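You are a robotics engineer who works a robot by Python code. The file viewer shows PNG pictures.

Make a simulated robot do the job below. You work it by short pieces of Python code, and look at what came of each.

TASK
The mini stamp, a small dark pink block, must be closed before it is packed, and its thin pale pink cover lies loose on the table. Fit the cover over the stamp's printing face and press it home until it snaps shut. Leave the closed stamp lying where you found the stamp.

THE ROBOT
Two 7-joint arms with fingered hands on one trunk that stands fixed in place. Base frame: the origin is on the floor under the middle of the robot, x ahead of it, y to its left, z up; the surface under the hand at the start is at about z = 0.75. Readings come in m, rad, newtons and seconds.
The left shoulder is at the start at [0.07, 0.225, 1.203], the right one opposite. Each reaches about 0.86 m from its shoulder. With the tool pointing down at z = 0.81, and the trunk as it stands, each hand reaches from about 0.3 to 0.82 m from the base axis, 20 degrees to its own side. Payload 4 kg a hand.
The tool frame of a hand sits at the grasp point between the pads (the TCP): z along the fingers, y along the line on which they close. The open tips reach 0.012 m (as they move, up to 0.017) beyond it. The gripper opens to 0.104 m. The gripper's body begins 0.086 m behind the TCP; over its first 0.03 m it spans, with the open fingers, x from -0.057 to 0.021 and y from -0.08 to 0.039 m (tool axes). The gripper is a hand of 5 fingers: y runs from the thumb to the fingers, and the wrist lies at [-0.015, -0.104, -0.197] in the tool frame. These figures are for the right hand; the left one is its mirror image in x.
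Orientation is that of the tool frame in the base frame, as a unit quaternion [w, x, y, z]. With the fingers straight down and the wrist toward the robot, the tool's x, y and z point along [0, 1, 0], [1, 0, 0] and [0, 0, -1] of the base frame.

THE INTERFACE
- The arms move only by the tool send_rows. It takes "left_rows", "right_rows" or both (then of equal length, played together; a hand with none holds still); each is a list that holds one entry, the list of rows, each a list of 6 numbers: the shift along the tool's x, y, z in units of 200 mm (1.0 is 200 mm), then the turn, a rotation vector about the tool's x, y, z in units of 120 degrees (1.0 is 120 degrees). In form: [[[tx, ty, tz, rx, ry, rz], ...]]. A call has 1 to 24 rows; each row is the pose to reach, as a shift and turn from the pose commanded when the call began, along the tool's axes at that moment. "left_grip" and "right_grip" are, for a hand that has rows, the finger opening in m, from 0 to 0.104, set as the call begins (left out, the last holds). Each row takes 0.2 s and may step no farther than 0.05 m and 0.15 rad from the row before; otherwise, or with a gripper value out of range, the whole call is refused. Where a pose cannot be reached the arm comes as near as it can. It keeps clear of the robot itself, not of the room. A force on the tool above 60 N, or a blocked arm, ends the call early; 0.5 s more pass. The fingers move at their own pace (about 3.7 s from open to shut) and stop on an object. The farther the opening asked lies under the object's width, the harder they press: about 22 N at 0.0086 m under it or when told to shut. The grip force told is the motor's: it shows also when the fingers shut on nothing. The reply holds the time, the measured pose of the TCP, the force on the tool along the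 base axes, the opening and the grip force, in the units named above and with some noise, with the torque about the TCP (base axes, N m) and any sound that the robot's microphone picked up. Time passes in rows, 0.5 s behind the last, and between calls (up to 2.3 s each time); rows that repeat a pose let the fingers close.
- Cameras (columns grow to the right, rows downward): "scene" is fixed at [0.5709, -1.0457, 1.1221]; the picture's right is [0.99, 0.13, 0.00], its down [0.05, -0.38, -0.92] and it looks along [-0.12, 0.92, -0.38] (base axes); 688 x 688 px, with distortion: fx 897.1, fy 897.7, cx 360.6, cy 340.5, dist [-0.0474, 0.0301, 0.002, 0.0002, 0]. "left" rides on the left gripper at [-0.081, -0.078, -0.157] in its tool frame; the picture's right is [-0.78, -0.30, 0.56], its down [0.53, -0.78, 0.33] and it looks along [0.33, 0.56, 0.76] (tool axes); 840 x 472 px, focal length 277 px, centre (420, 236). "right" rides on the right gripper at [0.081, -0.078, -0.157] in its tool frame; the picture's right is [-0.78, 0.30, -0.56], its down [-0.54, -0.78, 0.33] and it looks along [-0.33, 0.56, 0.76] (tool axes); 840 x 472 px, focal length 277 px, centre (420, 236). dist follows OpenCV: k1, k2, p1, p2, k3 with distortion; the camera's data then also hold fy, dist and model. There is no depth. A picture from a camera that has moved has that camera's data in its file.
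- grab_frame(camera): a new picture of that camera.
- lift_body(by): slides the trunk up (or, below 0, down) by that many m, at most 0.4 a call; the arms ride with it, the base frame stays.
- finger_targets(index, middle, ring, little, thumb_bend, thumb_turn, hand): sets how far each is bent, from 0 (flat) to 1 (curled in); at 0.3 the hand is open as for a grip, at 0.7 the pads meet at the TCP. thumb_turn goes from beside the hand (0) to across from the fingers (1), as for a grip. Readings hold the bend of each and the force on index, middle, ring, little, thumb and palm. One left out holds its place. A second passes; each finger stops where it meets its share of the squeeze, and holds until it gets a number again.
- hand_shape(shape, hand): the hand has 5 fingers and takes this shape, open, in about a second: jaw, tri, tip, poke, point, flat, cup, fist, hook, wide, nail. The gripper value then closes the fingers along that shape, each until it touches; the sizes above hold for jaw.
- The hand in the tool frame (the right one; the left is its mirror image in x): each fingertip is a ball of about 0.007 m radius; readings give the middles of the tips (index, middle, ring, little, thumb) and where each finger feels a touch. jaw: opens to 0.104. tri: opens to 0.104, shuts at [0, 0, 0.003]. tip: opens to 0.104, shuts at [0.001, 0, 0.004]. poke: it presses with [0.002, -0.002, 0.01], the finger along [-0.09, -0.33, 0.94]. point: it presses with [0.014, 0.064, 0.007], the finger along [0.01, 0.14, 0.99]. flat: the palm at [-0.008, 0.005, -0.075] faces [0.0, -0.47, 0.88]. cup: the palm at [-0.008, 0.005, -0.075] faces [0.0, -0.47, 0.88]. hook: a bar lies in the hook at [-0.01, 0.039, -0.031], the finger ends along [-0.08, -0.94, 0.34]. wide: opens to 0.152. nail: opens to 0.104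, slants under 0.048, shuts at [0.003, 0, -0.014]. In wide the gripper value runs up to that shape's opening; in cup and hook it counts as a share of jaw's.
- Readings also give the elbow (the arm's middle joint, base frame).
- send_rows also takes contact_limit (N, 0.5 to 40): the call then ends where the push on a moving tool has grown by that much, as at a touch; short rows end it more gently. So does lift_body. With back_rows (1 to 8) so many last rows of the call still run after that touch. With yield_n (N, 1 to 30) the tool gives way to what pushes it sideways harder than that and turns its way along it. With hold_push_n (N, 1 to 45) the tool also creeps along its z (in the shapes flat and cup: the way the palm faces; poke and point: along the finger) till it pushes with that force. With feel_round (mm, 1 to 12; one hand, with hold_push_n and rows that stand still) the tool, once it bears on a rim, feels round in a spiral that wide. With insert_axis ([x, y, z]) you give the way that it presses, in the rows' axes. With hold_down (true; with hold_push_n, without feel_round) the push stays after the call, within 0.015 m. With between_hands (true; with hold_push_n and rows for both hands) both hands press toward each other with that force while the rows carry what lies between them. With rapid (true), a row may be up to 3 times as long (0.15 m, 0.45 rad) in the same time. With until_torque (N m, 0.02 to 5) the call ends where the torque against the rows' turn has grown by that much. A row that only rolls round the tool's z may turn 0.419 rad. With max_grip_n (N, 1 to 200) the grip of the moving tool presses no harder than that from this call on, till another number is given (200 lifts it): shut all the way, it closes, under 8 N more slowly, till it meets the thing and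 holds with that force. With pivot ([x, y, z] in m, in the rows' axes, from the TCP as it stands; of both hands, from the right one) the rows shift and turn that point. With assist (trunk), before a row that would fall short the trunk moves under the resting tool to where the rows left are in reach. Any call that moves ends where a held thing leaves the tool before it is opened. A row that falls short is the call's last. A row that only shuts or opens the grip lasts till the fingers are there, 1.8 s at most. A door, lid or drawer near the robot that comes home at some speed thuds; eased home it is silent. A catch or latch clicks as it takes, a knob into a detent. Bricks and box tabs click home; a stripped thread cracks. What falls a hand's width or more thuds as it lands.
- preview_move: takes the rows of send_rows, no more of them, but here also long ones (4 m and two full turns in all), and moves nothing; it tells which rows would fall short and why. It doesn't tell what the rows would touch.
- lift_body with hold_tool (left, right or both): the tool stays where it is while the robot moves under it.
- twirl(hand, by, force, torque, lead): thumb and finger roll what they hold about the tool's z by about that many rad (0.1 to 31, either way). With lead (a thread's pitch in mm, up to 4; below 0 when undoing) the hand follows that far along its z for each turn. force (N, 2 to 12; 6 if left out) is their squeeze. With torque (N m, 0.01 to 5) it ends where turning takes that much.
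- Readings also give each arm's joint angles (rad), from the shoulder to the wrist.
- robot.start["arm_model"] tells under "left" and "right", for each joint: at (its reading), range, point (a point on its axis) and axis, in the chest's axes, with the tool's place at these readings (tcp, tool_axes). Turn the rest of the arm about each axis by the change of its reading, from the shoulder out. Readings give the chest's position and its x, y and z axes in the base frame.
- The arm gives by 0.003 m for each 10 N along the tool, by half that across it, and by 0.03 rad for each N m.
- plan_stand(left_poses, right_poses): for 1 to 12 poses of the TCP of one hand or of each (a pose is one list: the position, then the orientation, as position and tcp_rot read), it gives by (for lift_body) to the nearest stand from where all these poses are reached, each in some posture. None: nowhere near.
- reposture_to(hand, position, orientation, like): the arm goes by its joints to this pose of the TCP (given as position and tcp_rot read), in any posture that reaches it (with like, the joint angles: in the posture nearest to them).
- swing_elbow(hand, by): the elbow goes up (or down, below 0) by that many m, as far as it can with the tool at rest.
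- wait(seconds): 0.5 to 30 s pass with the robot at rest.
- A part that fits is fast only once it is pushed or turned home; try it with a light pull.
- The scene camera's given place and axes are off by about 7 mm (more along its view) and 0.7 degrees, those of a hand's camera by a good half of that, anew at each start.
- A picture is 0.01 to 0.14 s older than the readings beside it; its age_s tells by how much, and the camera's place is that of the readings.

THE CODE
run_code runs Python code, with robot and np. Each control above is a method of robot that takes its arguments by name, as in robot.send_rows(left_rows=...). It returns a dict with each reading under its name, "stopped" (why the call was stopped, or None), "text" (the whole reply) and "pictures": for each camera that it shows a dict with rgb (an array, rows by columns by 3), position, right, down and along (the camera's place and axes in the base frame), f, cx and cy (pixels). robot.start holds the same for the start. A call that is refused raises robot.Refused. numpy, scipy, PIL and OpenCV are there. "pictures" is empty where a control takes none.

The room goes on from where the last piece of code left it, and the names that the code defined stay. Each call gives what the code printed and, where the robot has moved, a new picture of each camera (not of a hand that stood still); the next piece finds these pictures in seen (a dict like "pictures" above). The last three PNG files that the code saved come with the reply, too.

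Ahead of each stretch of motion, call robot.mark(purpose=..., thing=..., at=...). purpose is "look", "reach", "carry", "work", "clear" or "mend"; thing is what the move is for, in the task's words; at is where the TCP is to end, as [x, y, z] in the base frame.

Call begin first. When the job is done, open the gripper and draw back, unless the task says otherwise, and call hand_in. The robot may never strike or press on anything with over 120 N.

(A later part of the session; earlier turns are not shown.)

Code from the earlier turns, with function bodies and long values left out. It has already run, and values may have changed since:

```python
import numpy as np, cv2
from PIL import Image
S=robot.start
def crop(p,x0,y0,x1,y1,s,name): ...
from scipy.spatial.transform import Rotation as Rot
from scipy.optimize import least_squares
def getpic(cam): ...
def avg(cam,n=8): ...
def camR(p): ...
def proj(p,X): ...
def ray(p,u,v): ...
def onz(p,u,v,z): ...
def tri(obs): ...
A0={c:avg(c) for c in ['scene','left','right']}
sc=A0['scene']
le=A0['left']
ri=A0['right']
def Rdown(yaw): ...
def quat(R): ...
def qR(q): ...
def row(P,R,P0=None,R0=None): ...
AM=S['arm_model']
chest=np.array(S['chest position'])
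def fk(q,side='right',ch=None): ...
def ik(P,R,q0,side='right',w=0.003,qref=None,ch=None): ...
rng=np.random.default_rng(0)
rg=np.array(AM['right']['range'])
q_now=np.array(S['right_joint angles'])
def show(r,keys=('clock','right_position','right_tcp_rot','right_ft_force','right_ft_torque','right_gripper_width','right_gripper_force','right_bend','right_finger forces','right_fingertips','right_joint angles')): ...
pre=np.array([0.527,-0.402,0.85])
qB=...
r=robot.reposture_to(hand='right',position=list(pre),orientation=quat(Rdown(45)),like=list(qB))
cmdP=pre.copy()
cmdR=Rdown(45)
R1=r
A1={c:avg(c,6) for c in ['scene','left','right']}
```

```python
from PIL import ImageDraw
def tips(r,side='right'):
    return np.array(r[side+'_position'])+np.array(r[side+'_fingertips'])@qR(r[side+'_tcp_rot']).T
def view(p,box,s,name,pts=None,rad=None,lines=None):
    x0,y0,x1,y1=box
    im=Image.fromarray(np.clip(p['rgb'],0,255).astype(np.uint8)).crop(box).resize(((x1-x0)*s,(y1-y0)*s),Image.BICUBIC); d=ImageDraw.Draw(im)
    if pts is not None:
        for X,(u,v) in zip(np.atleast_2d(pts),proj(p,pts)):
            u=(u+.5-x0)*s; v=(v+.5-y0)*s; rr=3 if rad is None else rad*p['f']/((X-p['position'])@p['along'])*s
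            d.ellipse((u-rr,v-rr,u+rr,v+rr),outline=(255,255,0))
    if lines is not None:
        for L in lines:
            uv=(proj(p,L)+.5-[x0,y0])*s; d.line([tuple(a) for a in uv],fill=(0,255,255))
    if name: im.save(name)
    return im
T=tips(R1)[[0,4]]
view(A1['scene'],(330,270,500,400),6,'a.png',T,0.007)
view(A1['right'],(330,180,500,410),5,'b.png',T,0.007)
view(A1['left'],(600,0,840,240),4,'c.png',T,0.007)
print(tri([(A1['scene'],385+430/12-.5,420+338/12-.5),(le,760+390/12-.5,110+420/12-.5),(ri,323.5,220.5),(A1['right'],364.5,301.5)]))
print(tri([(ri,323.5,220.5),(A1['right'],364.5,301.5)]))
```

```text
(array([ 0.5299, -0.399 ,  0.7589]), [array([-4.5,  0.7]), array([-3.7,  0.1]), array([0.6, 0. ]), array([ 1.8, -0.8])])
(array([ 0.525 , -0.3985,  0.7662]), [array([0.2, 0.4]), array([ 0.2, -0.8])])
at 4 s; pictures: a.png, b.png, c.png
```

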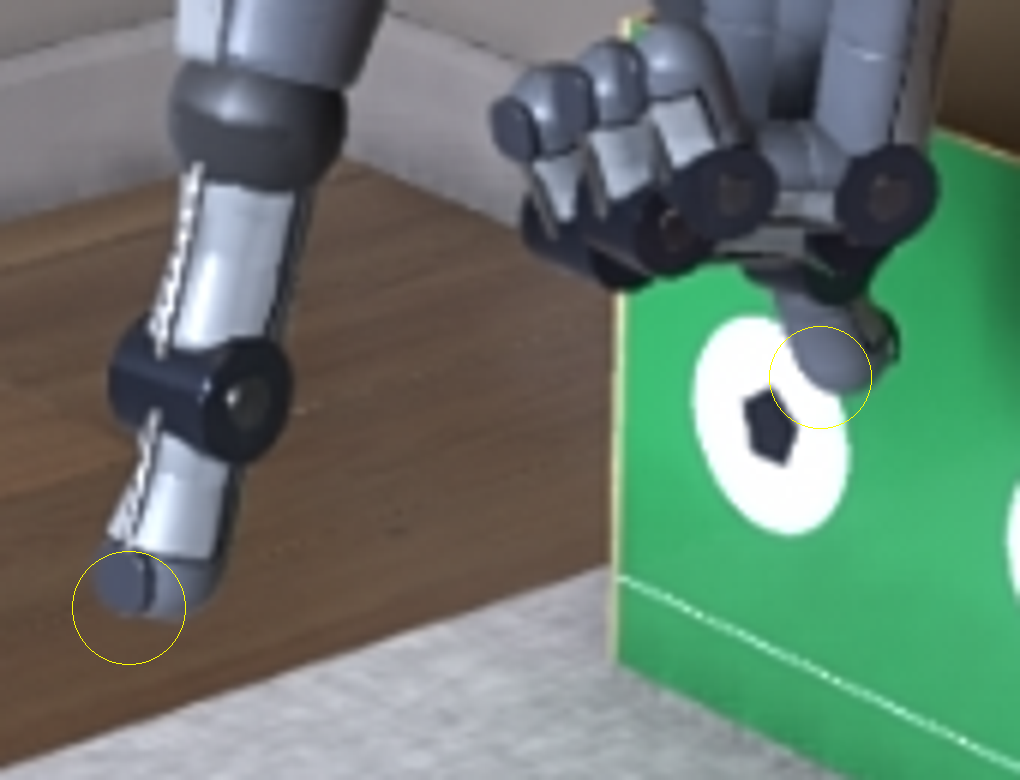

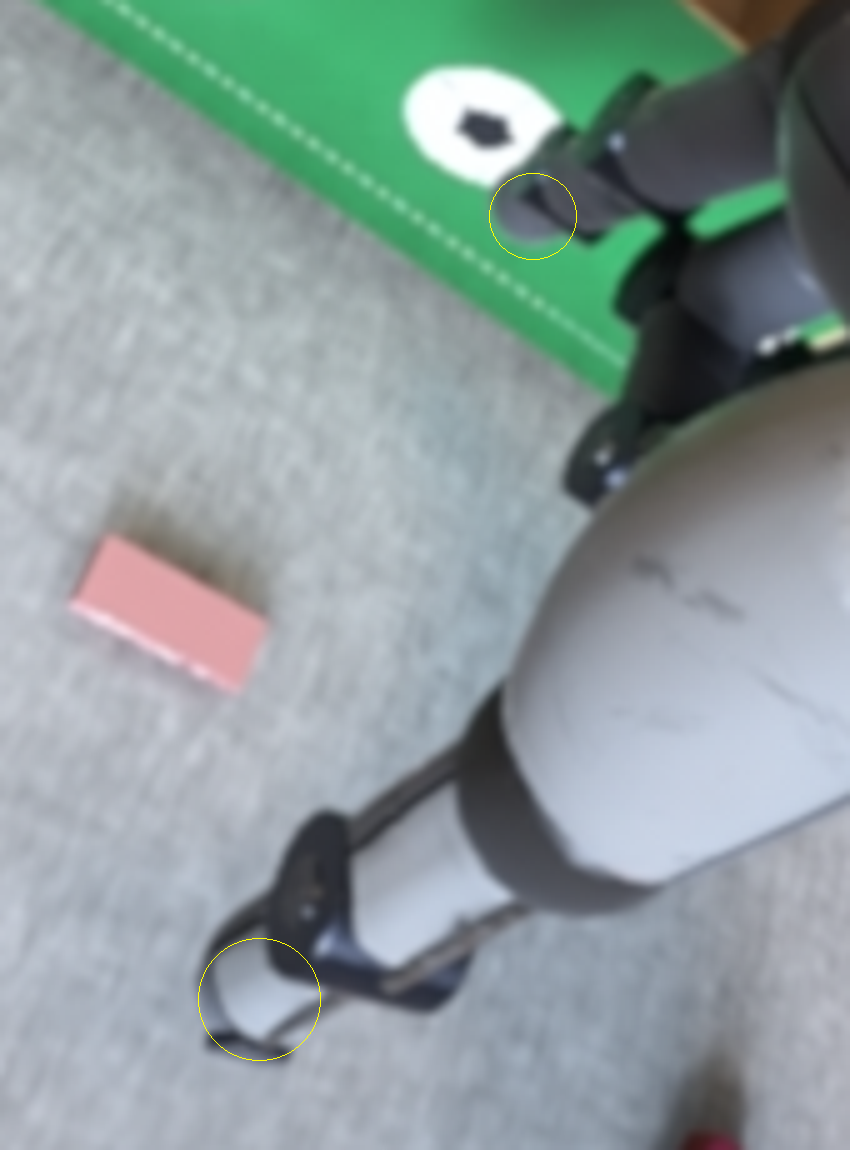

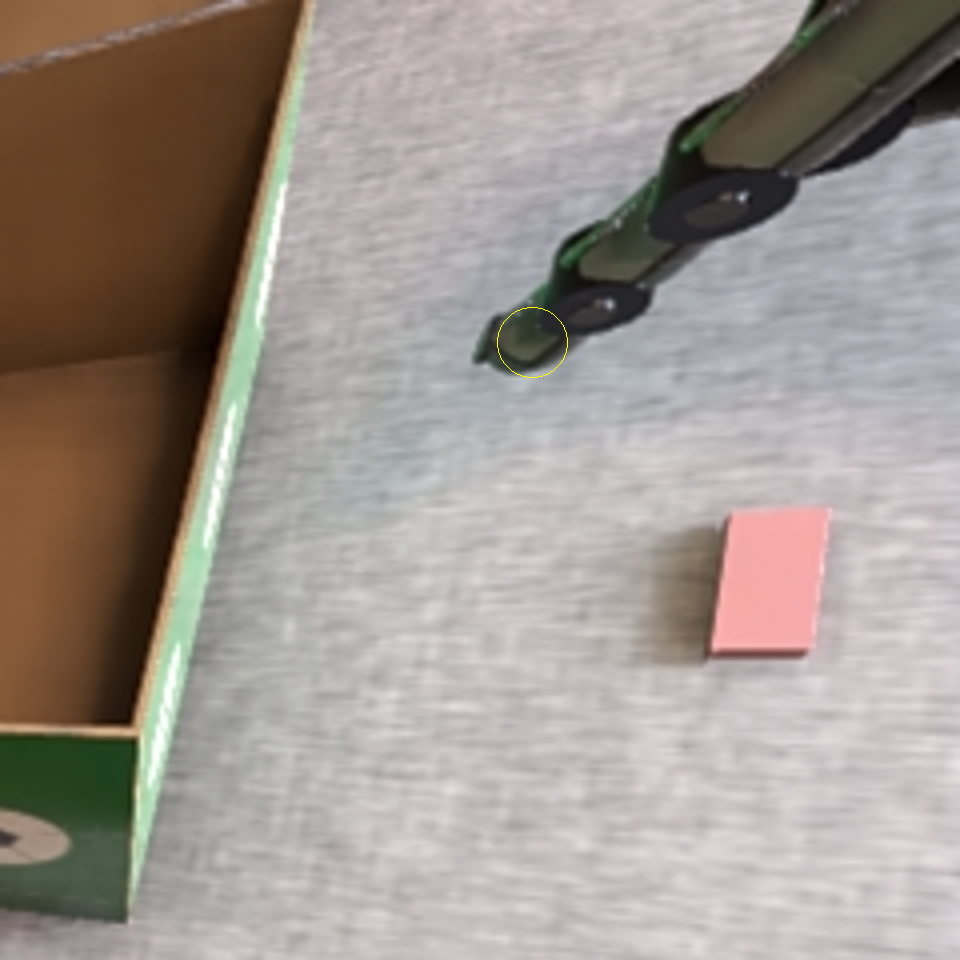

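```python
def dark_centroid(p,u,v,rad):
    g=p['rgb'].astype(float); 
    x0,y0=int(round(u-rad)),int(round(v-rad)); sub=g[y0:y0+2*rad+1,x0:x0+2*rad+1]
    G=sub[...,1]; hi=np.percentile(G,90); lo=G.min()
    from scipy import ndimage as ni
    m=G<(lo+hi)/2; lab,n=ni.label(m); k=lab[np.unravel_index(np.argmin(G),G.shape)]
    m=ni.binary_dilation(lab==k,iterations=1); w=np.clip(hi-G,0,None)*m
    yy,xx=np.mgrid[:G.shape[0],:G.shape[1]]
    return (x0+(w*xx).sum()/w.sum(),y0+(w*yy).sum()/w.sum())
views={'s':('scene',A0['scene']),'l':('left',A0['left']),'r0':('right',A0['right']),'r1':('right',A1['right'])}
def cc(x0,y0,s,u,v): return (x0+u/s-.5,y0+v/s-.5)
obs=[]
def add(pt,vw,uv,sg): obs.append((pt,vw,np.array(uv,float),sg))
add('e1','s',dark_centroid(sc,458,341,8),.4);add('e2','s',dark_centroid(sc,512,365,8),.4);add('e3','s',dark_centroid(sc,573,391,9),.4)
add('e1','r0',dark_centroid(ri,268,148,4),.4);add('e2','r0',dark_centroid(ri,316,150,4),.4);add('e3','r0',dark_centroid(ri,355,151,4),.4)
add('e1','r1',dark_centroid(A1['right'],371,163,8),.4);add('e2','r1',dark_centroid(A1['right'],427,205,7),.4)
for n,a,b,c,d in zip(['c1','c2','c3','c4'],[(178,270),(330,203),(685,410),(530,478)],[(512,625),(212,630),(272,218),(570,203)],[(115,214),(93,147),(268,120),(290,180)],[(73,594),(108,533),(269,624),(241,686)]):
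    add(n,'s',cc(385,420,12,*a),.6);add(n,'l',cc(760,110,12,*b),.6);add(n,'r0',cc(300,200,8,*c),.7);add(n,'r1',cc(330,180,5,*d),.7)
add('b1','s',cc(330,270,6,616,660),.8);add('b1','l',cc(600,0,4,128,921),.8);add('b1','r0',(237,167),1.2);add('b1','r1',(323,170),1.2)
add('b2','s',cc(330,270,6,628,22),.8);add('b2','l',cc(600,0,4,139,732),.8);add('b2','r0',(243,120),1.2);add('b2','r1',(366,94),1.2)
add('st','s',(499.8,559.5),1.);add('st','r0',(411,239.5),1.);add('st','r1',(469,433),1.5)
fixed={'i1':T[0],'t1':T[1],'t0':tips(S)[4],'tl':tips(S,'left')[4]}
add('t1','s',cc(330,270,6,163,562),1.5);add('i1','s',cc(330,270,6,843,343),1.5)
add('t1','r1',cc(330,180,5,258,980),1.5);add('i1','r1',cc(330,180,5,533,202),1.5);add('i1','l',cc(600,0,4,522,342),1.5)
add('t0','s',(117,124),2);add('tl','s',(362,135),2)
print(obs[:8])
def corr(p,x):
    q=dict(p); R=camR(p); R2=Rot.from_rotvec(x[3:6]).as_matrix()@R
    q['position']=p['position']+R.T@x[:3]; q['right'],q['down'],q['along']=R2; return q
def BA(extra=None):
    names=sorted({o[0] for o in obs if o[0] not in fixed})
    X0=np.array([tri([(views[o[1]][1],*o[2]) for o in obs if o[0]==n])[0] for n in names])
    ci={'scene':0,'left':6,'right':12}
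    def f(x):
        X=dict(zip(names,x[18:].reshape(-1,3)));X.update(fixed)
        V={k:corr(p,x[ci[c]:ci[c]+6]) for k,(c,p) in views.items()}
        res=[(proj(V[v],X[n])[0]-uv)/sg for n,v,uv,sg in obs]
        pr=x[:18]/np.r_[.004,.004,.007,[.007]*3,[.0025]*3,[.004]*3,[.0025]*3,[.004]*3]
        zc=np.array([X['c%d'%i][2] for i in (1,2,3,4)])
        return np.r_[np.concatenate(res),pr,(zc-zc.mean())/.0002,(zc.mean()-.0045-X['b1'][2])/.001,[] if extra is None else extra(X)]
    s=least_squares(f,np.r_[np.zeros(18),X0.ravel()],x_scale=0.003,loss='soft_l1')
    X=dict(zip(names,s.x[18:].reshape(-1,3)))
    return {c:s.x[i:i+6] for c,i in ci.items()},X,s
CX,X,s=BA()
print(CX);print(X);print(s.cost)
print([(o[0],o[1],np.round(s.fun[2*i:2*i+2]*o[3],1)) for i,o in enumerate(obs)])
C=np.array([X['c%d'%i] for i in (1,2,3,4)]);print(C.mean(0)); L=(C[2]+C[3]-C[0]-C[1])/2; W=(C[1]+C[2]-C[0]-C[3])/2
print(np.linalg.norm(L),np.degrees(np.arctan2(L[1],L[0])),np.linalg.norm(W),np.degrees(np.arctan2(W[1],W[0])))
```

```text
[('e1', 's', array([457.817 , 340.5802]), 0.4), ('e2', 's', array([511.7679, 364.1152]), 0.4), ('e3', 's', array([573.0275, 391.0338]), 0.4), ('e1', 'r0', array([268.1832, 148.4633]), 0.4), ('e2', 'r0', array([315.8208, 149.6624]), 0.4), ('e3', 'r0', array([354.9113, 150.782 ]), 0.4), ('e1', 'r1', array([371.0468, 163.6463]), 0.4), ('e2', 'r1', array([426.521 , 205.4586]), 0.4)]
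{'scene': array([-0.0025,  0.0033, -0.0055, -0.    ,  0.0023, -0.0083]), 'left': array([ 0.0016, -0.0003,  0.0005, -0.0012,  0.0021, -0.0016]), 'right': array([-0.0011,  0.0023,  0.0007,  0.0009, -0.0061,  0.0029])}
{'b1': array([ 0.5307, -0.2583,  0.7517]), 'b2': array([ 0.5307, -0.2584,  0.8606]), 'c1': array([ 0.5112, -0.394 ,  0.7563]), 'c2': array([ 0.5211, -0.3838,  0.7563]), 'c3': array([ 0.5474, -0.41  ,  0.7563]), 'c4': array([ 0.5374, -0.4201,  0.7563]), 'e1': array([ 0.5547, -0.2832,  0.8041]), 'e2': array([ 0.603 , -0.3315,  0.8042]), 'e3': array([ 0.6512, -0.3797,  0.804 ]), 'st': array([ 0.5922, -0.5568,  0.7627])}
12.401751459345762
[('e1', 's', array([-0.,  0.])), ('e2', 's', array([ 0. , -0.1])), ('e3', 's', array([ 0., -0.])), ('e1', 'r0', array([ 0.1, -0.2])), ('e2', 'r0', array([ 0.1, -0.1])), ('e3', 'r0', array([-0.,  0.])), ('e1', 'r1', array([-0.1,  0. ])), ('e2', 'r1', array([-0.2,  0. ])), ('c1', 's', array([-0.1, -0.3])), ('c1', 'l', array([-0.1,  0.2])), ('c1', 'r0', array([-0.1, -0.2])), ('c1', 'r1', array([0.3, 1.3])), ('c2', 's', array([0.1, 0.1])), ('c2', 'l', array([0.1, 0. ])), ('c2', 'r0', array([0.1, 0. ])), ('c2', 'r1', array([-0.1, -0.3])), ('c3', 's', array([0.1, 0. ])), ('c3', 'l', array([ 0.1, -0. ])), ('c3', 'r0', array([0.2, 0.6])), ('c3', 'r1', array([-0. , -0.6])), ('c4', 's', array([-0. , -0.2])), ('c4', 'l', array([-0.3, -0. ])), ('c4', 'r0', array([-0.1,  0.8])), ('c4', 'r1', array([0.1, 0.6])), ('b1', 's', array([-0.1,  0.1])), ('b1', 'l', array([-0.1, -0.6])), ('b1', 'r0', array([0.5, 0.2])), ('b1', 'r1', array([-1., -1.])), ('b2', 's', array([ 0.4, -0.2])), ('b2', 'l', array([0.1, 0. ])), ('b2', 'r0', array([ 0.1, -0.1])), ('b2', 'r1', array([-0.6,  0.2])), ('st', 's', array([-0.6,  0.3])), ('st', 'r0', array([ 0.2, -0.2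])), ('st', 'r1', array([ 2. , -1.4])), ('t1', 's', array([-0. ,  3.1])), ('i1', 's', array([0.4, 0.9])), ('t1', 'r1', array([-0.1,  0.2])), ('i1', 'r1', array([-0.3, -0.2])), ('i1', 'l', array([ 2.2, -0.3])), ('t0', 's', array([ 0.3, -0.6])), ('tl', 's', array([-2. , -0.4]))]
[ 0.5293 -0.402   0.7563]
0.03699335229867133 -44.84837738218573 0.01422298167295839 45.506529336337714
at 4 s; pictures: none, as the robot has not moved
```

```python
from scipy.spatial.transform import Slerp
def go(P,R=None,n=8,grip=None,ease=True,**kw):
    global cmdP,cmdR
    R=cmdR if R is None else R; P=np.array(P,float)
    sl=Slerp([0,1],Rot.from_matrix([cmdR,R])); rows=[]
    for k in range(1,n+1):
        s=k/n; s=(0.5*s+0.5*(3*s*s-2*s**3)) if ease else s
        rows.append(row(cmdP+(P-cmdP)*s,sl(min(s,1)).as_matrix()))
    if grip is not None: kw['right_grip']=grip
    r=robot.send_rows(right_rows=[rows],**kw)
    cmdP,cmdR=P,R
    return r
robot.mark(purpose='reach',thing='pale pink cover',at=[0.5293,-0.402,0.755])
r=go([0.5303,-0.4025,0.772],Rdown(45),n=14,grip=0.025); show(r)
R2=r; A2={c:avg(c,6) for c in ['scene','left','right']}
T=tips(R2)[[0,4]]; print(T,T.mean(0))
Cl=[C[[0,1,2,3,0]]]
view(corr(A2['scene'],CX['scene']),(370,380,480,480),9,'a.png',T,0.007,Cl)
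view(corr(A2['right'],CX['right']),(350,230,460,340),9,'b.png',T,0.007,Cl)
view(corr(A2['left'],CX['left']),(730,80,840,190),9,'c.png',T,0.007,Cl)
```

```text
clock: 7.4
right_position: [0.5301, -0.4033, 0.7723]
right_tcp_rot: [0.001, 0.383, 0.924, 0.0]
right_ft_force: [0.4, 0.5, 0.2]
right_ft_torque: [-0.03, 0.03, 0.01]
right_gripper_width: 0.0251
right_gripper_force: 0.0
right_shape: nail
right_bend: [0.71, 0.93, 0.95, 0.96, 0.5, 1.0]
right_finger forces: [0.1, 0.0, 0.1, 0.1, 0.1, 0.1]
right_fingertips: [[0.0021, 0.0186, -0.0135], [-0.0094, -0.0037, -0.0472], [-0.0251, -0.0073, -0.0547], [-0.036, -0.0086, -0.0616], [0.002, -0.0204, -0.0148]]
right_joint angles: [0.358, 0.918, -0.407, 1.325, 1.473, -1.012, -0.918]
right_elbow: [0.1588, -0.4834, 1.0159]
right joints allow a turn about the tool's z of: [4.189, -1.92]
trunk travel left (down, up): [-0.698, 0.242]
chest position: [0.0, -0.0011, 1.2038]
[[ 0.5417 -0.3887  0.7858]
 [ 0.5142 -0.4163  0.7871]] [ 0.528  -0.4025  0.7864]
at 7 s; pictures: scene, right, a.png, b.png, c.png
```

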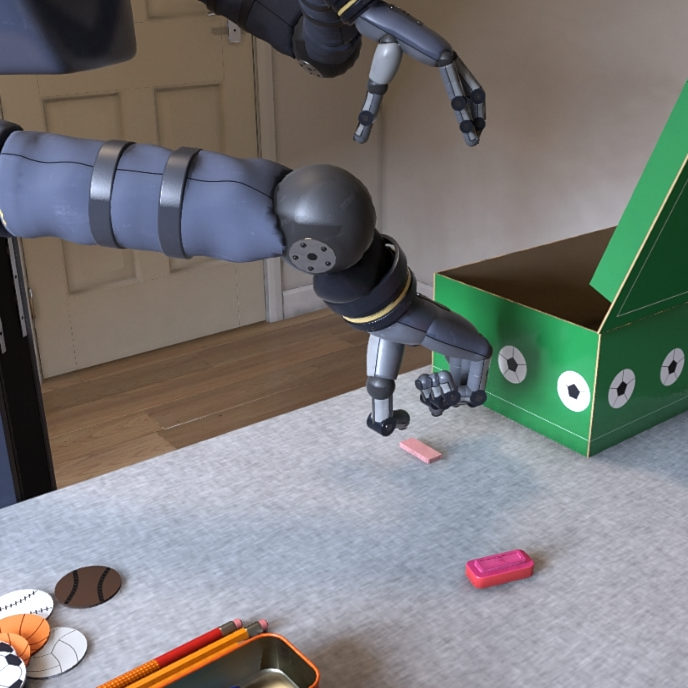

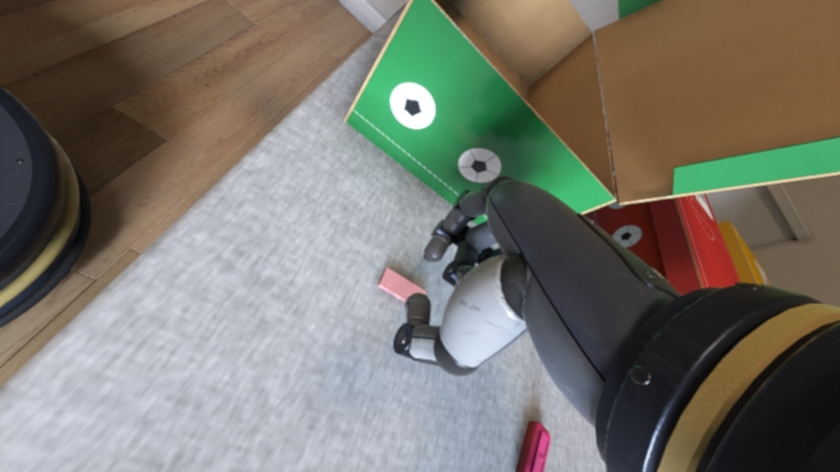

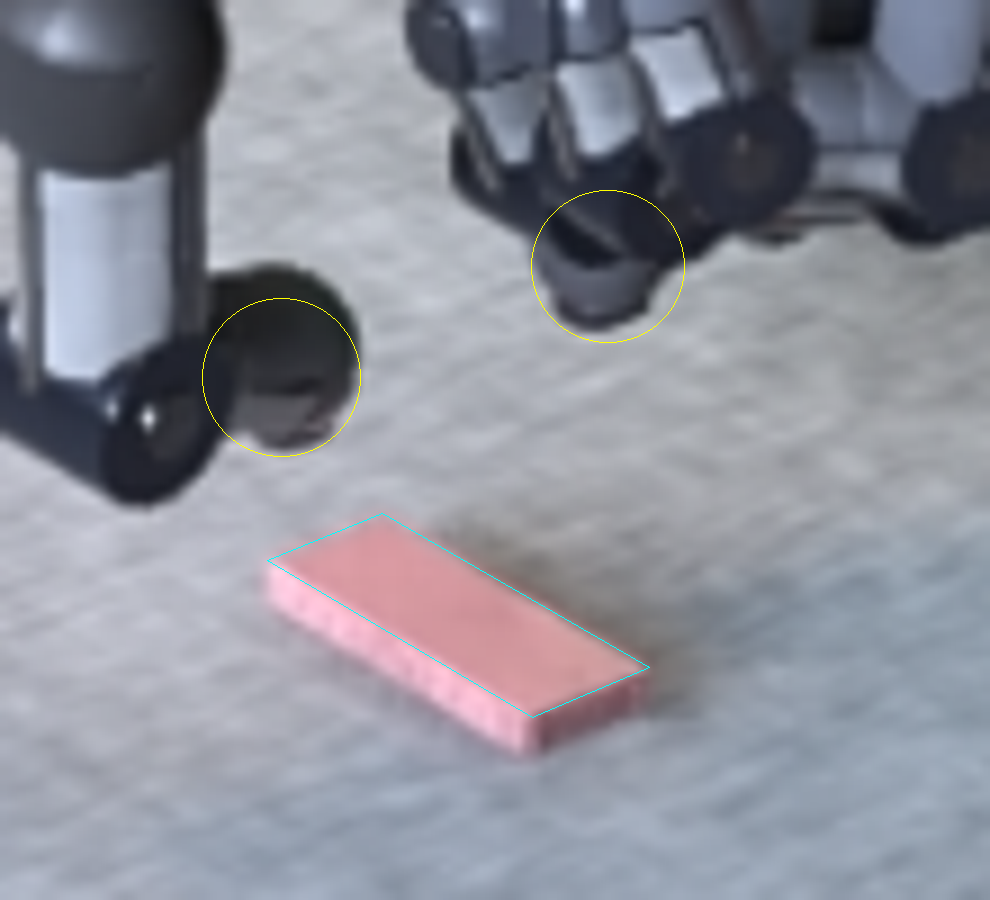

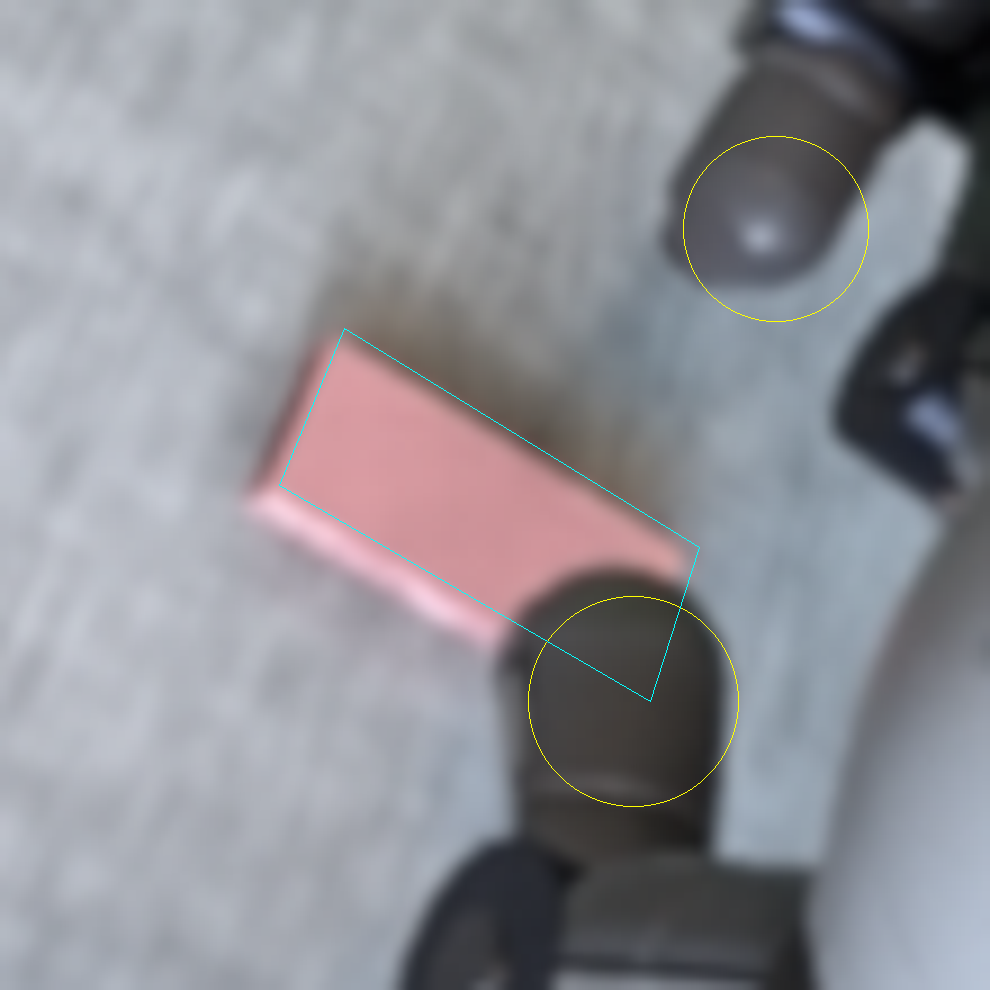

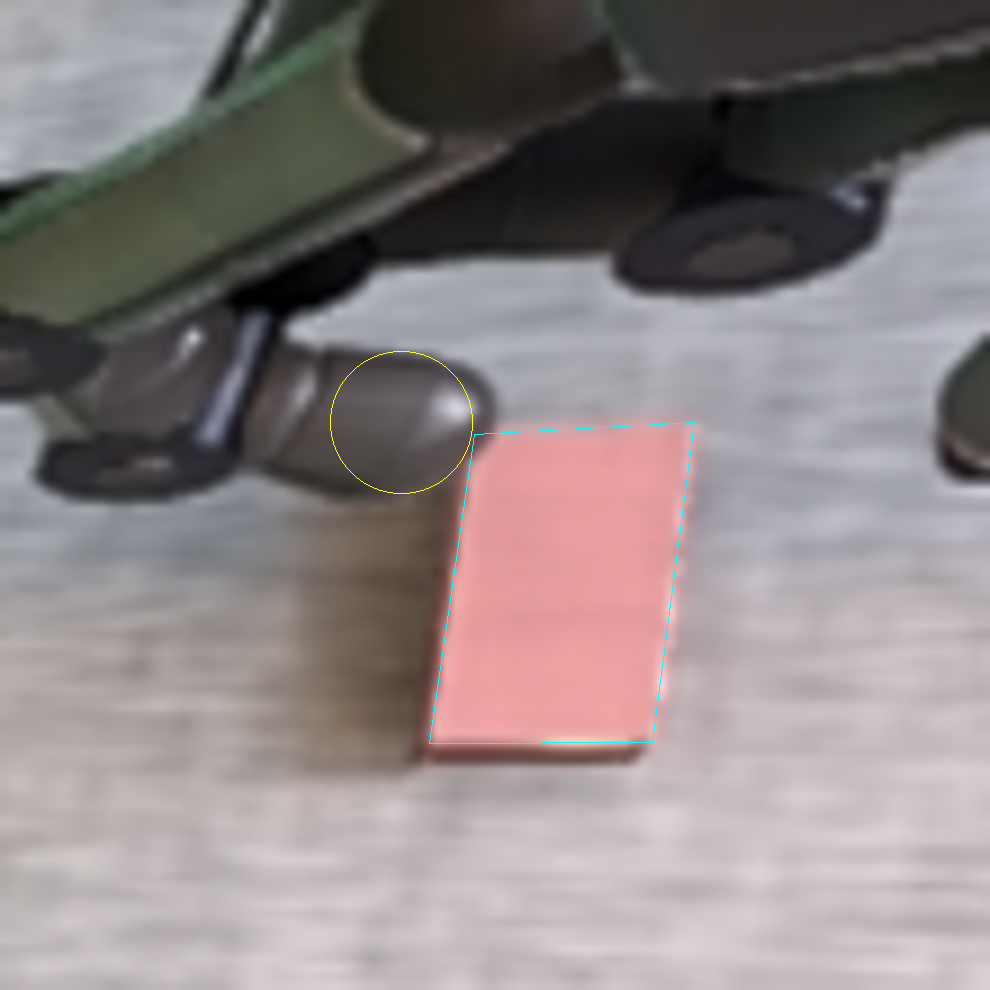

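```python
views['r2']=('right',A2['right'])
add('e1','r2',dark_centroid(A2['right'],412,106,10),.4);add('e2','r2',dark_centroid(A2['right'],479,166,9),.4)
for n,uv in zip(['c1','c2','c3'],[(265,488),(330,337),(688,553)]): add(n,'r2',cc(350,230,9,*uv),.6)
for i,o in enumerate(obs):
    if o[0] in fixed: obs[i]=(o[0],o[1],o[2],3.0)
CX,X,s=BA()
print(CX);print(X);print(s.cost)
print([(o[0],o[1],np.round(s.fun[2*i:2*i+2]*o[3],1).tolist()) for i,o in enumerate(obs)])
C=np.array([X['c%d'%i] for i in (1,2,3,4)]);print(C.mean(0)); L=(C[2]+C[3]-C[0]-C[1])/2; W=(C[1]+C[2]-C[0]-C[3])/2
print(np.linalg.norm(L),np.degrees(np.arctan2(L[1],L[0])),np.linalg.norm(W),np.degrees(np.arctan2(W[1],W[0])))
V2={c:corr(A2[c],CX[c]) for c in A2}
print('index',tri([(V2['scene'],*cc(370,380,9,605,245))[0:3],(V2['right'],*cc(350,230,9,755,205)),(V2['left'],*cc(730,80,9,432,415))]))
print('thumb',tri([(V2['scene'],*cc(370,380,9,285,340)),(V2['right'],*cc(350,230,9,615,675))]))
print(T)
view(V2['right'],(330,0,630,240),3,'a.png')
```

```text
{'scene': array([-0.0029,  0.0035, -0.0083,  0.0003,  0.0009, -0.0085]), 'left': array([-0.0001,  0.    ,  0.0009, -0.0009,  0.0022, -0.0025]), 'right': array([ 0.0006,  0.001 ,  0.0005,  0.0023, -0.0009,  0.0027])}
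{'b1': array([ 0.5315, -0.2567,  0.7504]), 'b2': array([ 0.5316, -0.2569,  0.8602]), 'c1': array([ 0.5118, -0.3931,  0.755 ]), 'c2': array([ 0.5217, -0.383 ,  0.755 ]), 'c3': array([ 0.5482, -0.4093,  0.755 ]), 'c4': array([ 0.5381, -0.4193,  0.755 ]), 'e1': array([ 0.5557, -0.2814,  0.803 ]), 'e2': array([ 0.6042, -0.3301,  0.8032]), 'e3': array([ 0.6526, -0.3785,  0.8029]), 'st': array([ 0.5931, -0.5565,  0.7613])}
13.836998990587066
[('e1', 's', [-0.0, 0.0]), ('e2', 's', [0.1, -0.1]), ('e3', 's', [-0.0, 0.0]), ('e1', 'r0', [-0.1, -0.2]), ('e2', 'r0', [0.1, -0.1]), ('e3', 'r0', [0.0, -0.1]), ('e1', 'r1', [-0.5, 0.1]), ('e2', 'r1', [-0.5, 0.0]), ('c1', 's', [-0.1, -0.2]), ('c1', 'l', [-0.2, 0.4]), ('c1', 'r0', [0.0, -0.0]), ('c1', 'r1', [-0.0, 1.2]), ('c2', 's', [-0.0, 0.2]), ('c2', 'l', [0.2, 0.1]), ('c2', 'r0', [0.3, 0.2]), ('c2', 'r1', [-0.4, -0.2]), ('c3', 's', [0.2, 0.1]), ('c3', 'l', [0.2, -0.1]), ('c3', 'r0', [0.4, 0.7]), ('c3', 'r1', [-0.3, -0.5]), ('c4', 's', [0.0, -0.1]), ('c4', 'l', [-0.3, -0.0]), ('c4', 'r0', [0.1, 0.9]), ('c4', 'r1', [-0.2, 0.5]), ('b1', 's', [-0.2, 0.1]), ('b1', 'l', [-0.2, -0.5]), ('b1', 'r0', [0.7, 0.4]), ('b1', 'r1', [-0.9, -0.8]), ('b2', 's', [0.4, -0.4]), ('b2', 'l', [0.0, -0.1]), ('b2', 'r0', [-0.1, 0.0]), ('b2', 'r1', [-1.2, 0.6]), ('st', 's', [-0.5, 0.2]), ('st', 'r0', [0.5, -0.1]), ('st', 'r1', [1.3, -1.7]), ('t1', 's', [-0.6, 2.6]), ('i1', 's', [-0.7, 0.5]), ('t1', 'r1', [-1.4, 1.8]), ('i1', 'r1', [-0.9, 1.0]), ('i1', 'l', [5.0, -1.3]), ('t0', 's', [0.7, -0.1]), ('tl', 's', [-2.9, -0.2]), ('e1', 'r2', [0.3, 0.0]), ('e2', 'r2', [0.1, 0.0]), ('c1', 'r2', [0.3, -0.0]), ('c2', 'r2', [0.4, -0.4]), ('c3', 'r2', [0.1, -0.3])]
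[ 0.53   -0.4011  0.755 ]
0.03726149056861096 -44.84004547106534 0.014198778194311625 45.24437203379327
index (array([ 0.5413, -0.3868,  0.7869]), [array([-1. , -0.5]), array([1. , 1.4]), array([-2.2,  0.8])])
thumb (array([ 0.5145, -0.4133,  0.7884]), [array([-0.5,  0.4]), array([ 0.6, -0.5])])
[[ 0.5417 -0.3887  0.7858]
 [ 0.5142 -0.4163  0.7871]]
at 7 s; pictures: a.png
```

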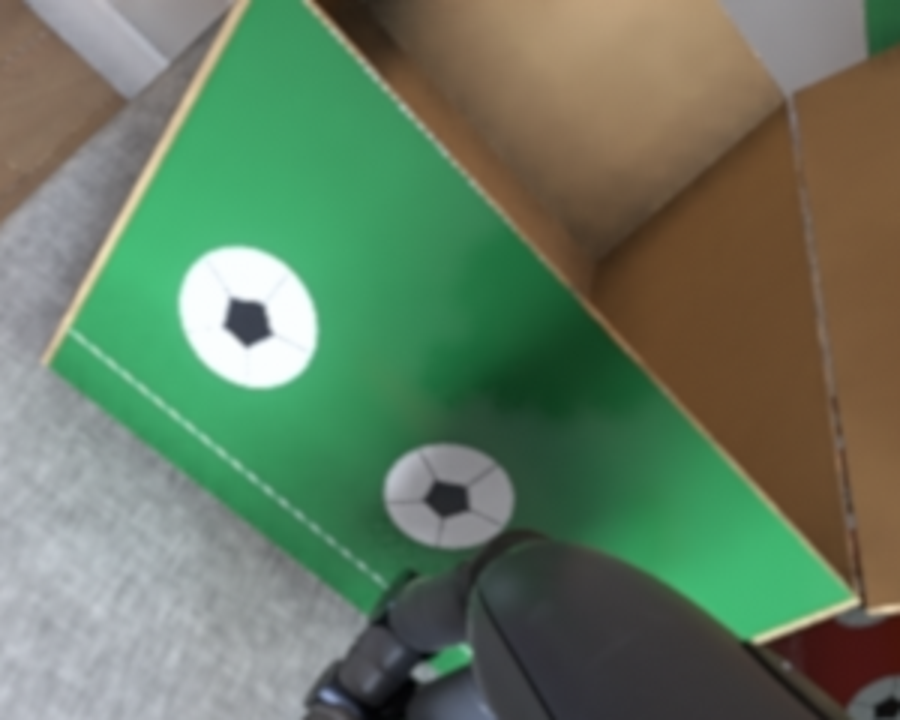

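```python
r=go([0.5322,-0.4025,0.752],n=4)
r=robot.send_rows(right_rows=[[[0]*6]*5],hold_push_n=3); show(r)
R3=r; A3={c:avg(c,3) for c in ['scene','left','right']}
T=tips(R3)[[0,4]]; print(T,T.mean(0))
Cl=[C[[0,1,2,3,0]]]
view(corr(A3['scene'],CX['scene']),(370,400,480,490),9,'a.png',None,0.007,Cl)
view(corr(A3['right'],CX['right']),(360,230,470,340),9,'b.png',None,0.007,Cl)
view(corr(A3['left'],CX['left']),(730,90,840,200),9,'c.png',None,0.007,Cl)
```

```text
clock: 10.0
right_position: [0.533, -0.4022, 0.7466]
right_tcp_rot: [0.001, 0.383, 0.924, 0.0]
right_ft_force: [0.5, 0.2, 0.0]
right_mean force: [0.04, -0.17, -0.21]
right_ft_torque: [-0.02, 0.0, 0.0]
right_gripper_width: 0.0251
right_gripper_force: 0.0
right_shape: nail
right_bend: [0.71, 0.93, 0.95, 0.96, 0.5, 1.0]
right_finger forces: [0.0, 0.0, 0.0, 0.0, 0.0, 0.1]
right_fingertips: [[0.0021, 0.0186, -0.0135], [-0.0094, -0.0037, -0.0472], [-0.0251, -0.0073, -0.0547], [-0.036, -0.0086, -0.0616], [0.002, -0.0204, -0.0148]]
right_joint angles: [0.363, 0.871, -0.417, 1.25, 1.468, -0.99, -0.979]
right_elbow: [0.1646, -0.4697, 1.0055]
right joints allow a turn about the tool's z of: [3.84, -1.222]
trunk travel left (down, up): [-0.698, 0.242]
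chest position: [0.0, -0.0011, 1.2038]
[[ 0.5446 -0.3876  0.7601]
 [ 0.5171 -0.4152  0.7614]] [ 0.5309 -0.4014  0.7607]
at 10 s; pictures: scene, right, a.png, b.png, c.png
```

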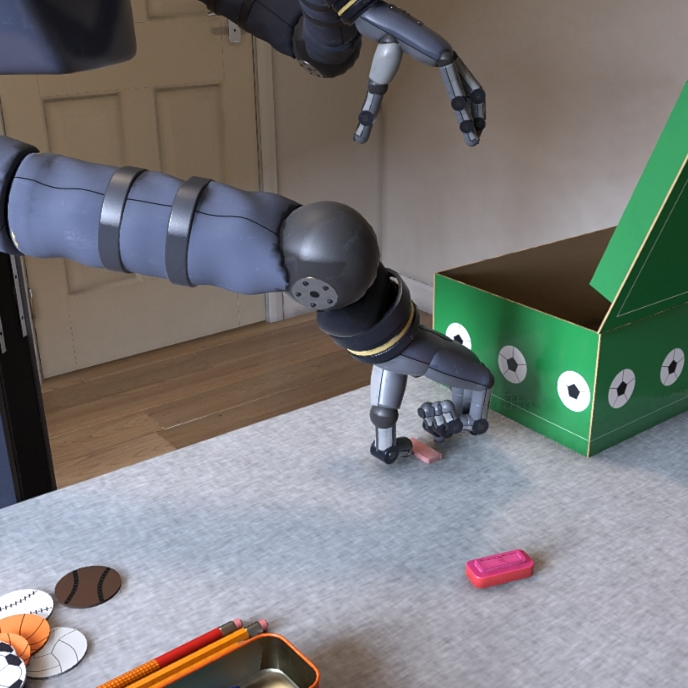

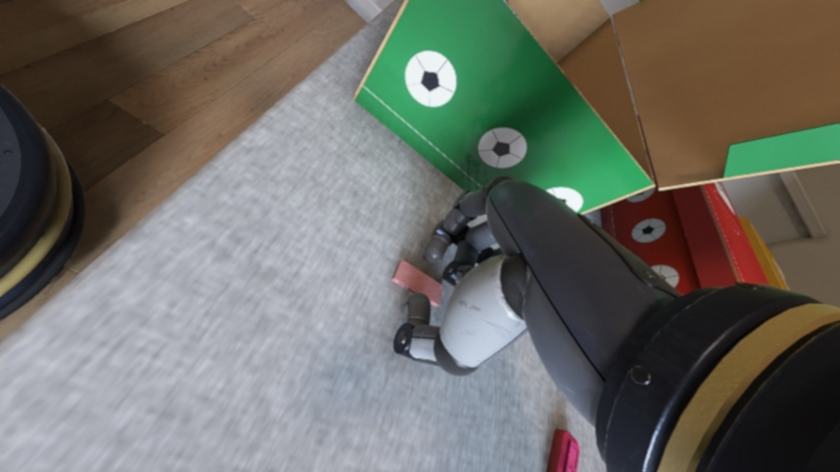

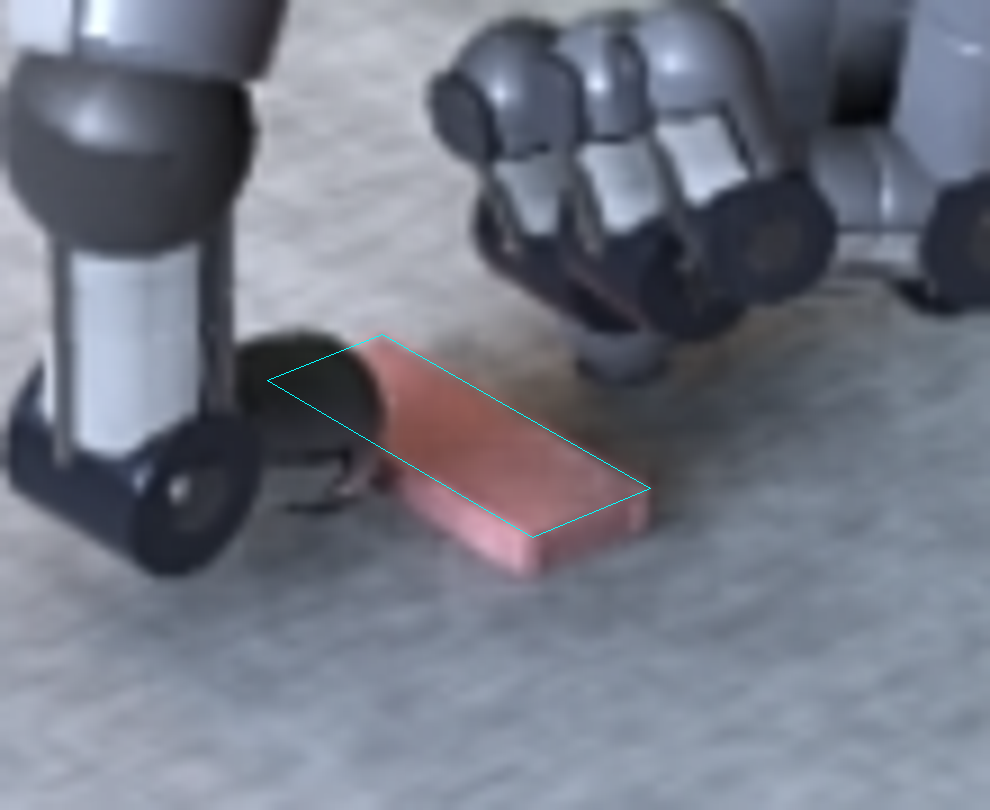

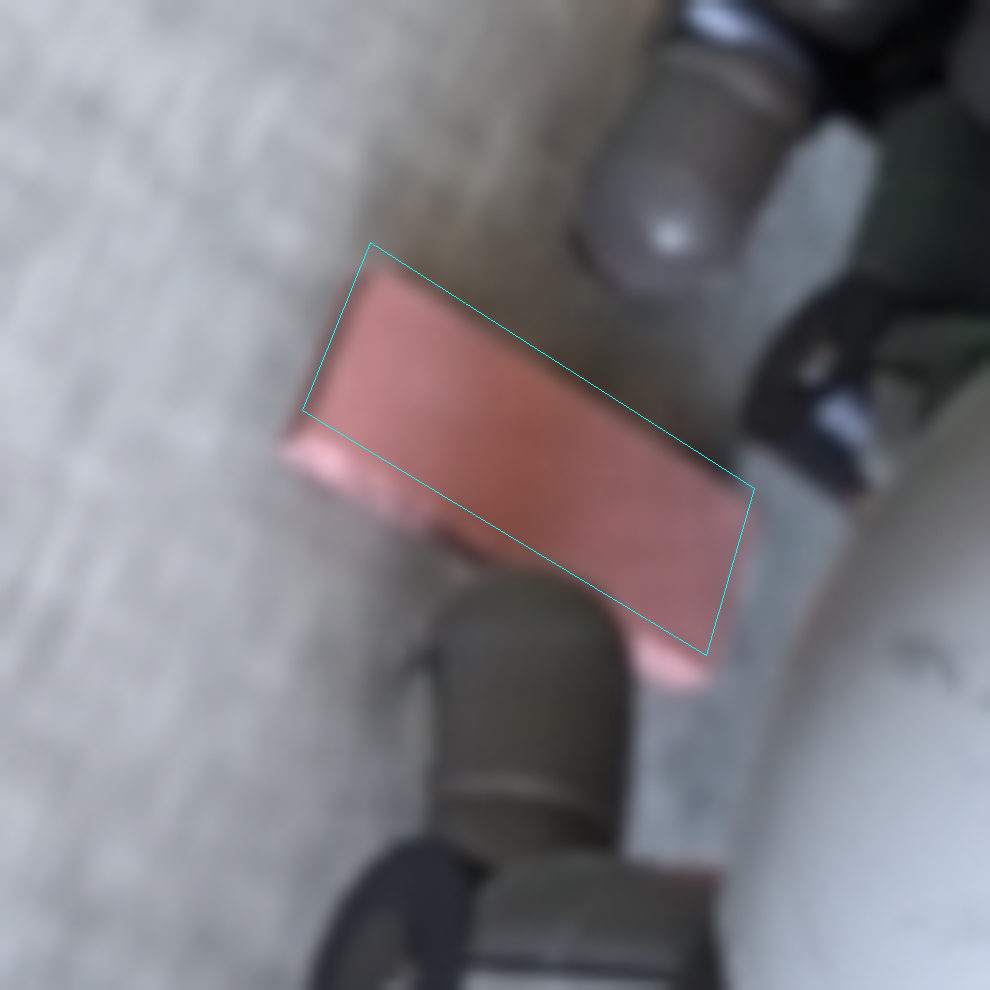

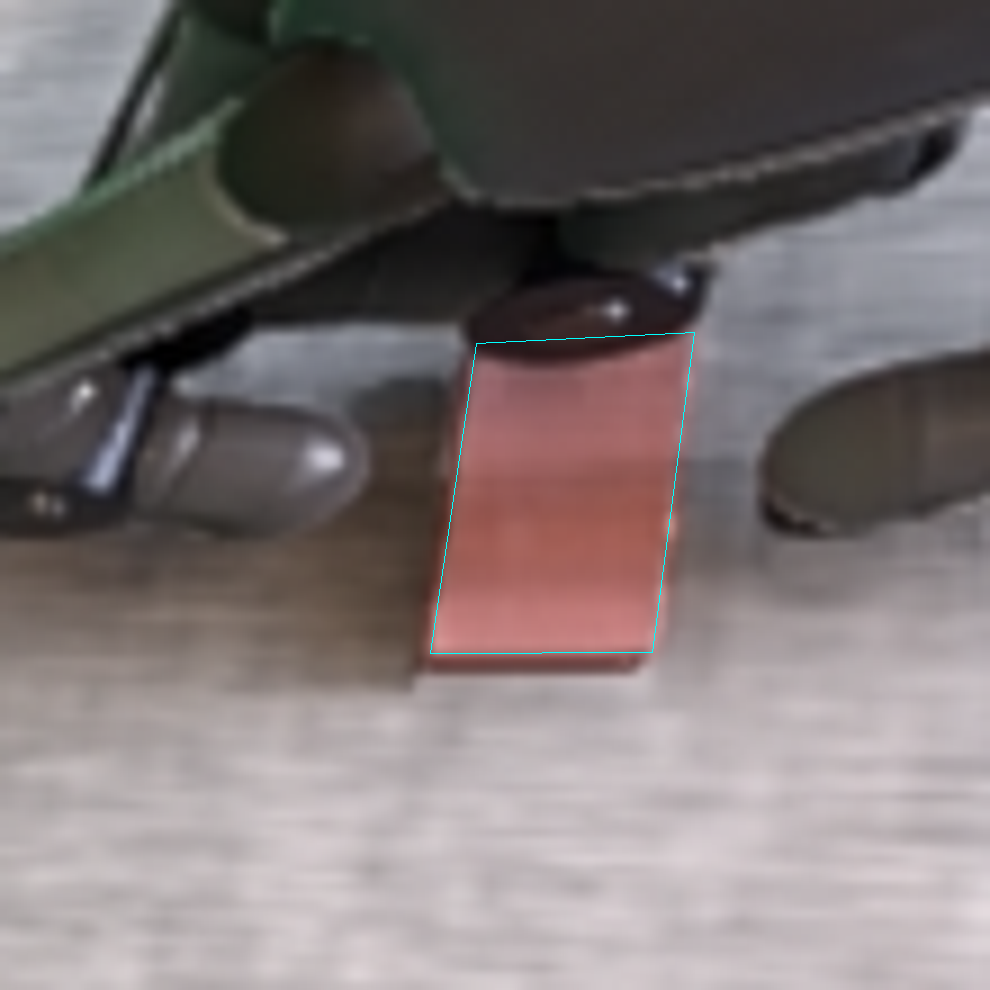

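```python
r=robot.send_rows(right_rows=[[[0]*6]*7],hold_push_n=3); show(r)
R3=r; A3={c:avg(c,3) for c in ['scene','left','right']}
T=tips(R3)[[0,4]]; print(T,T.mean(0))
view(corr(A3['scene'],CX['scene']),(370,400,480,490),9,'a.png',None,0.007,Cl)
view(corr(A3['right'],CX['right']),(360,230,470,340),9,'b.png',None,0.007,Cl)
view(corr(A3['left'],CX['left']),(730,90,840,200),9,'c.png',None,0.007,Cl)
```

```text
clock: 11.9
right_position: [0.5324, -0.4031, 0.7432]
right_tcp_rot: [0.002, 0.381, 0.924, 0.001]
right_ft_force: [-1.1, 0.4, 5.4]
right_mean force: [-0.4, 0.12, 1.93]
right_ft_torque: [0.06, 0.0, 0.01]
right_gripper_width: 0.0252
right_gripper_force: 0.0
right_shape: nail
right_bend: [0.72, 0.93, 0.95, 0.96, 0.5, 1.0]
right_finger forces: [3.9, 0.1, 0.0, 0.0, 0.9, 0.1]
right_fingertips: [[0.0021, 0.0186, -0.0135], [-0.0094, -0.0037, -0.0472], [-0.0251, -0.0073, -0.0547], [-0.036, -0.0086, -0.0616], [0.002, -0.0204, -0.0148]]
right_touch: [[0.006, 0.0153, -0.0072], -, -, -, [0.0022, -0.0203, -0.007]]
right_joint angles: [0.363, 0.862, -0.417, 1.234, 1.471, -0.984, -0.995]
right_elbow: [0.1648, -0.4703, 1.0033]
right joints allow a turn about the tool's z of: [3.665, -1.222]
trunk travel left (down, up): [-0.698, 0.242]
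chest position: [-0.0009, -0.0, 1.2033]
[[ 0.544  -0.3884  0.7568]
 [ 0.5165 -0.4162  0.7579]] [ 0.5302 -0.4023  0.7573]
at 12 s; pictures: scene, right, a.png, b.png, c.png
```

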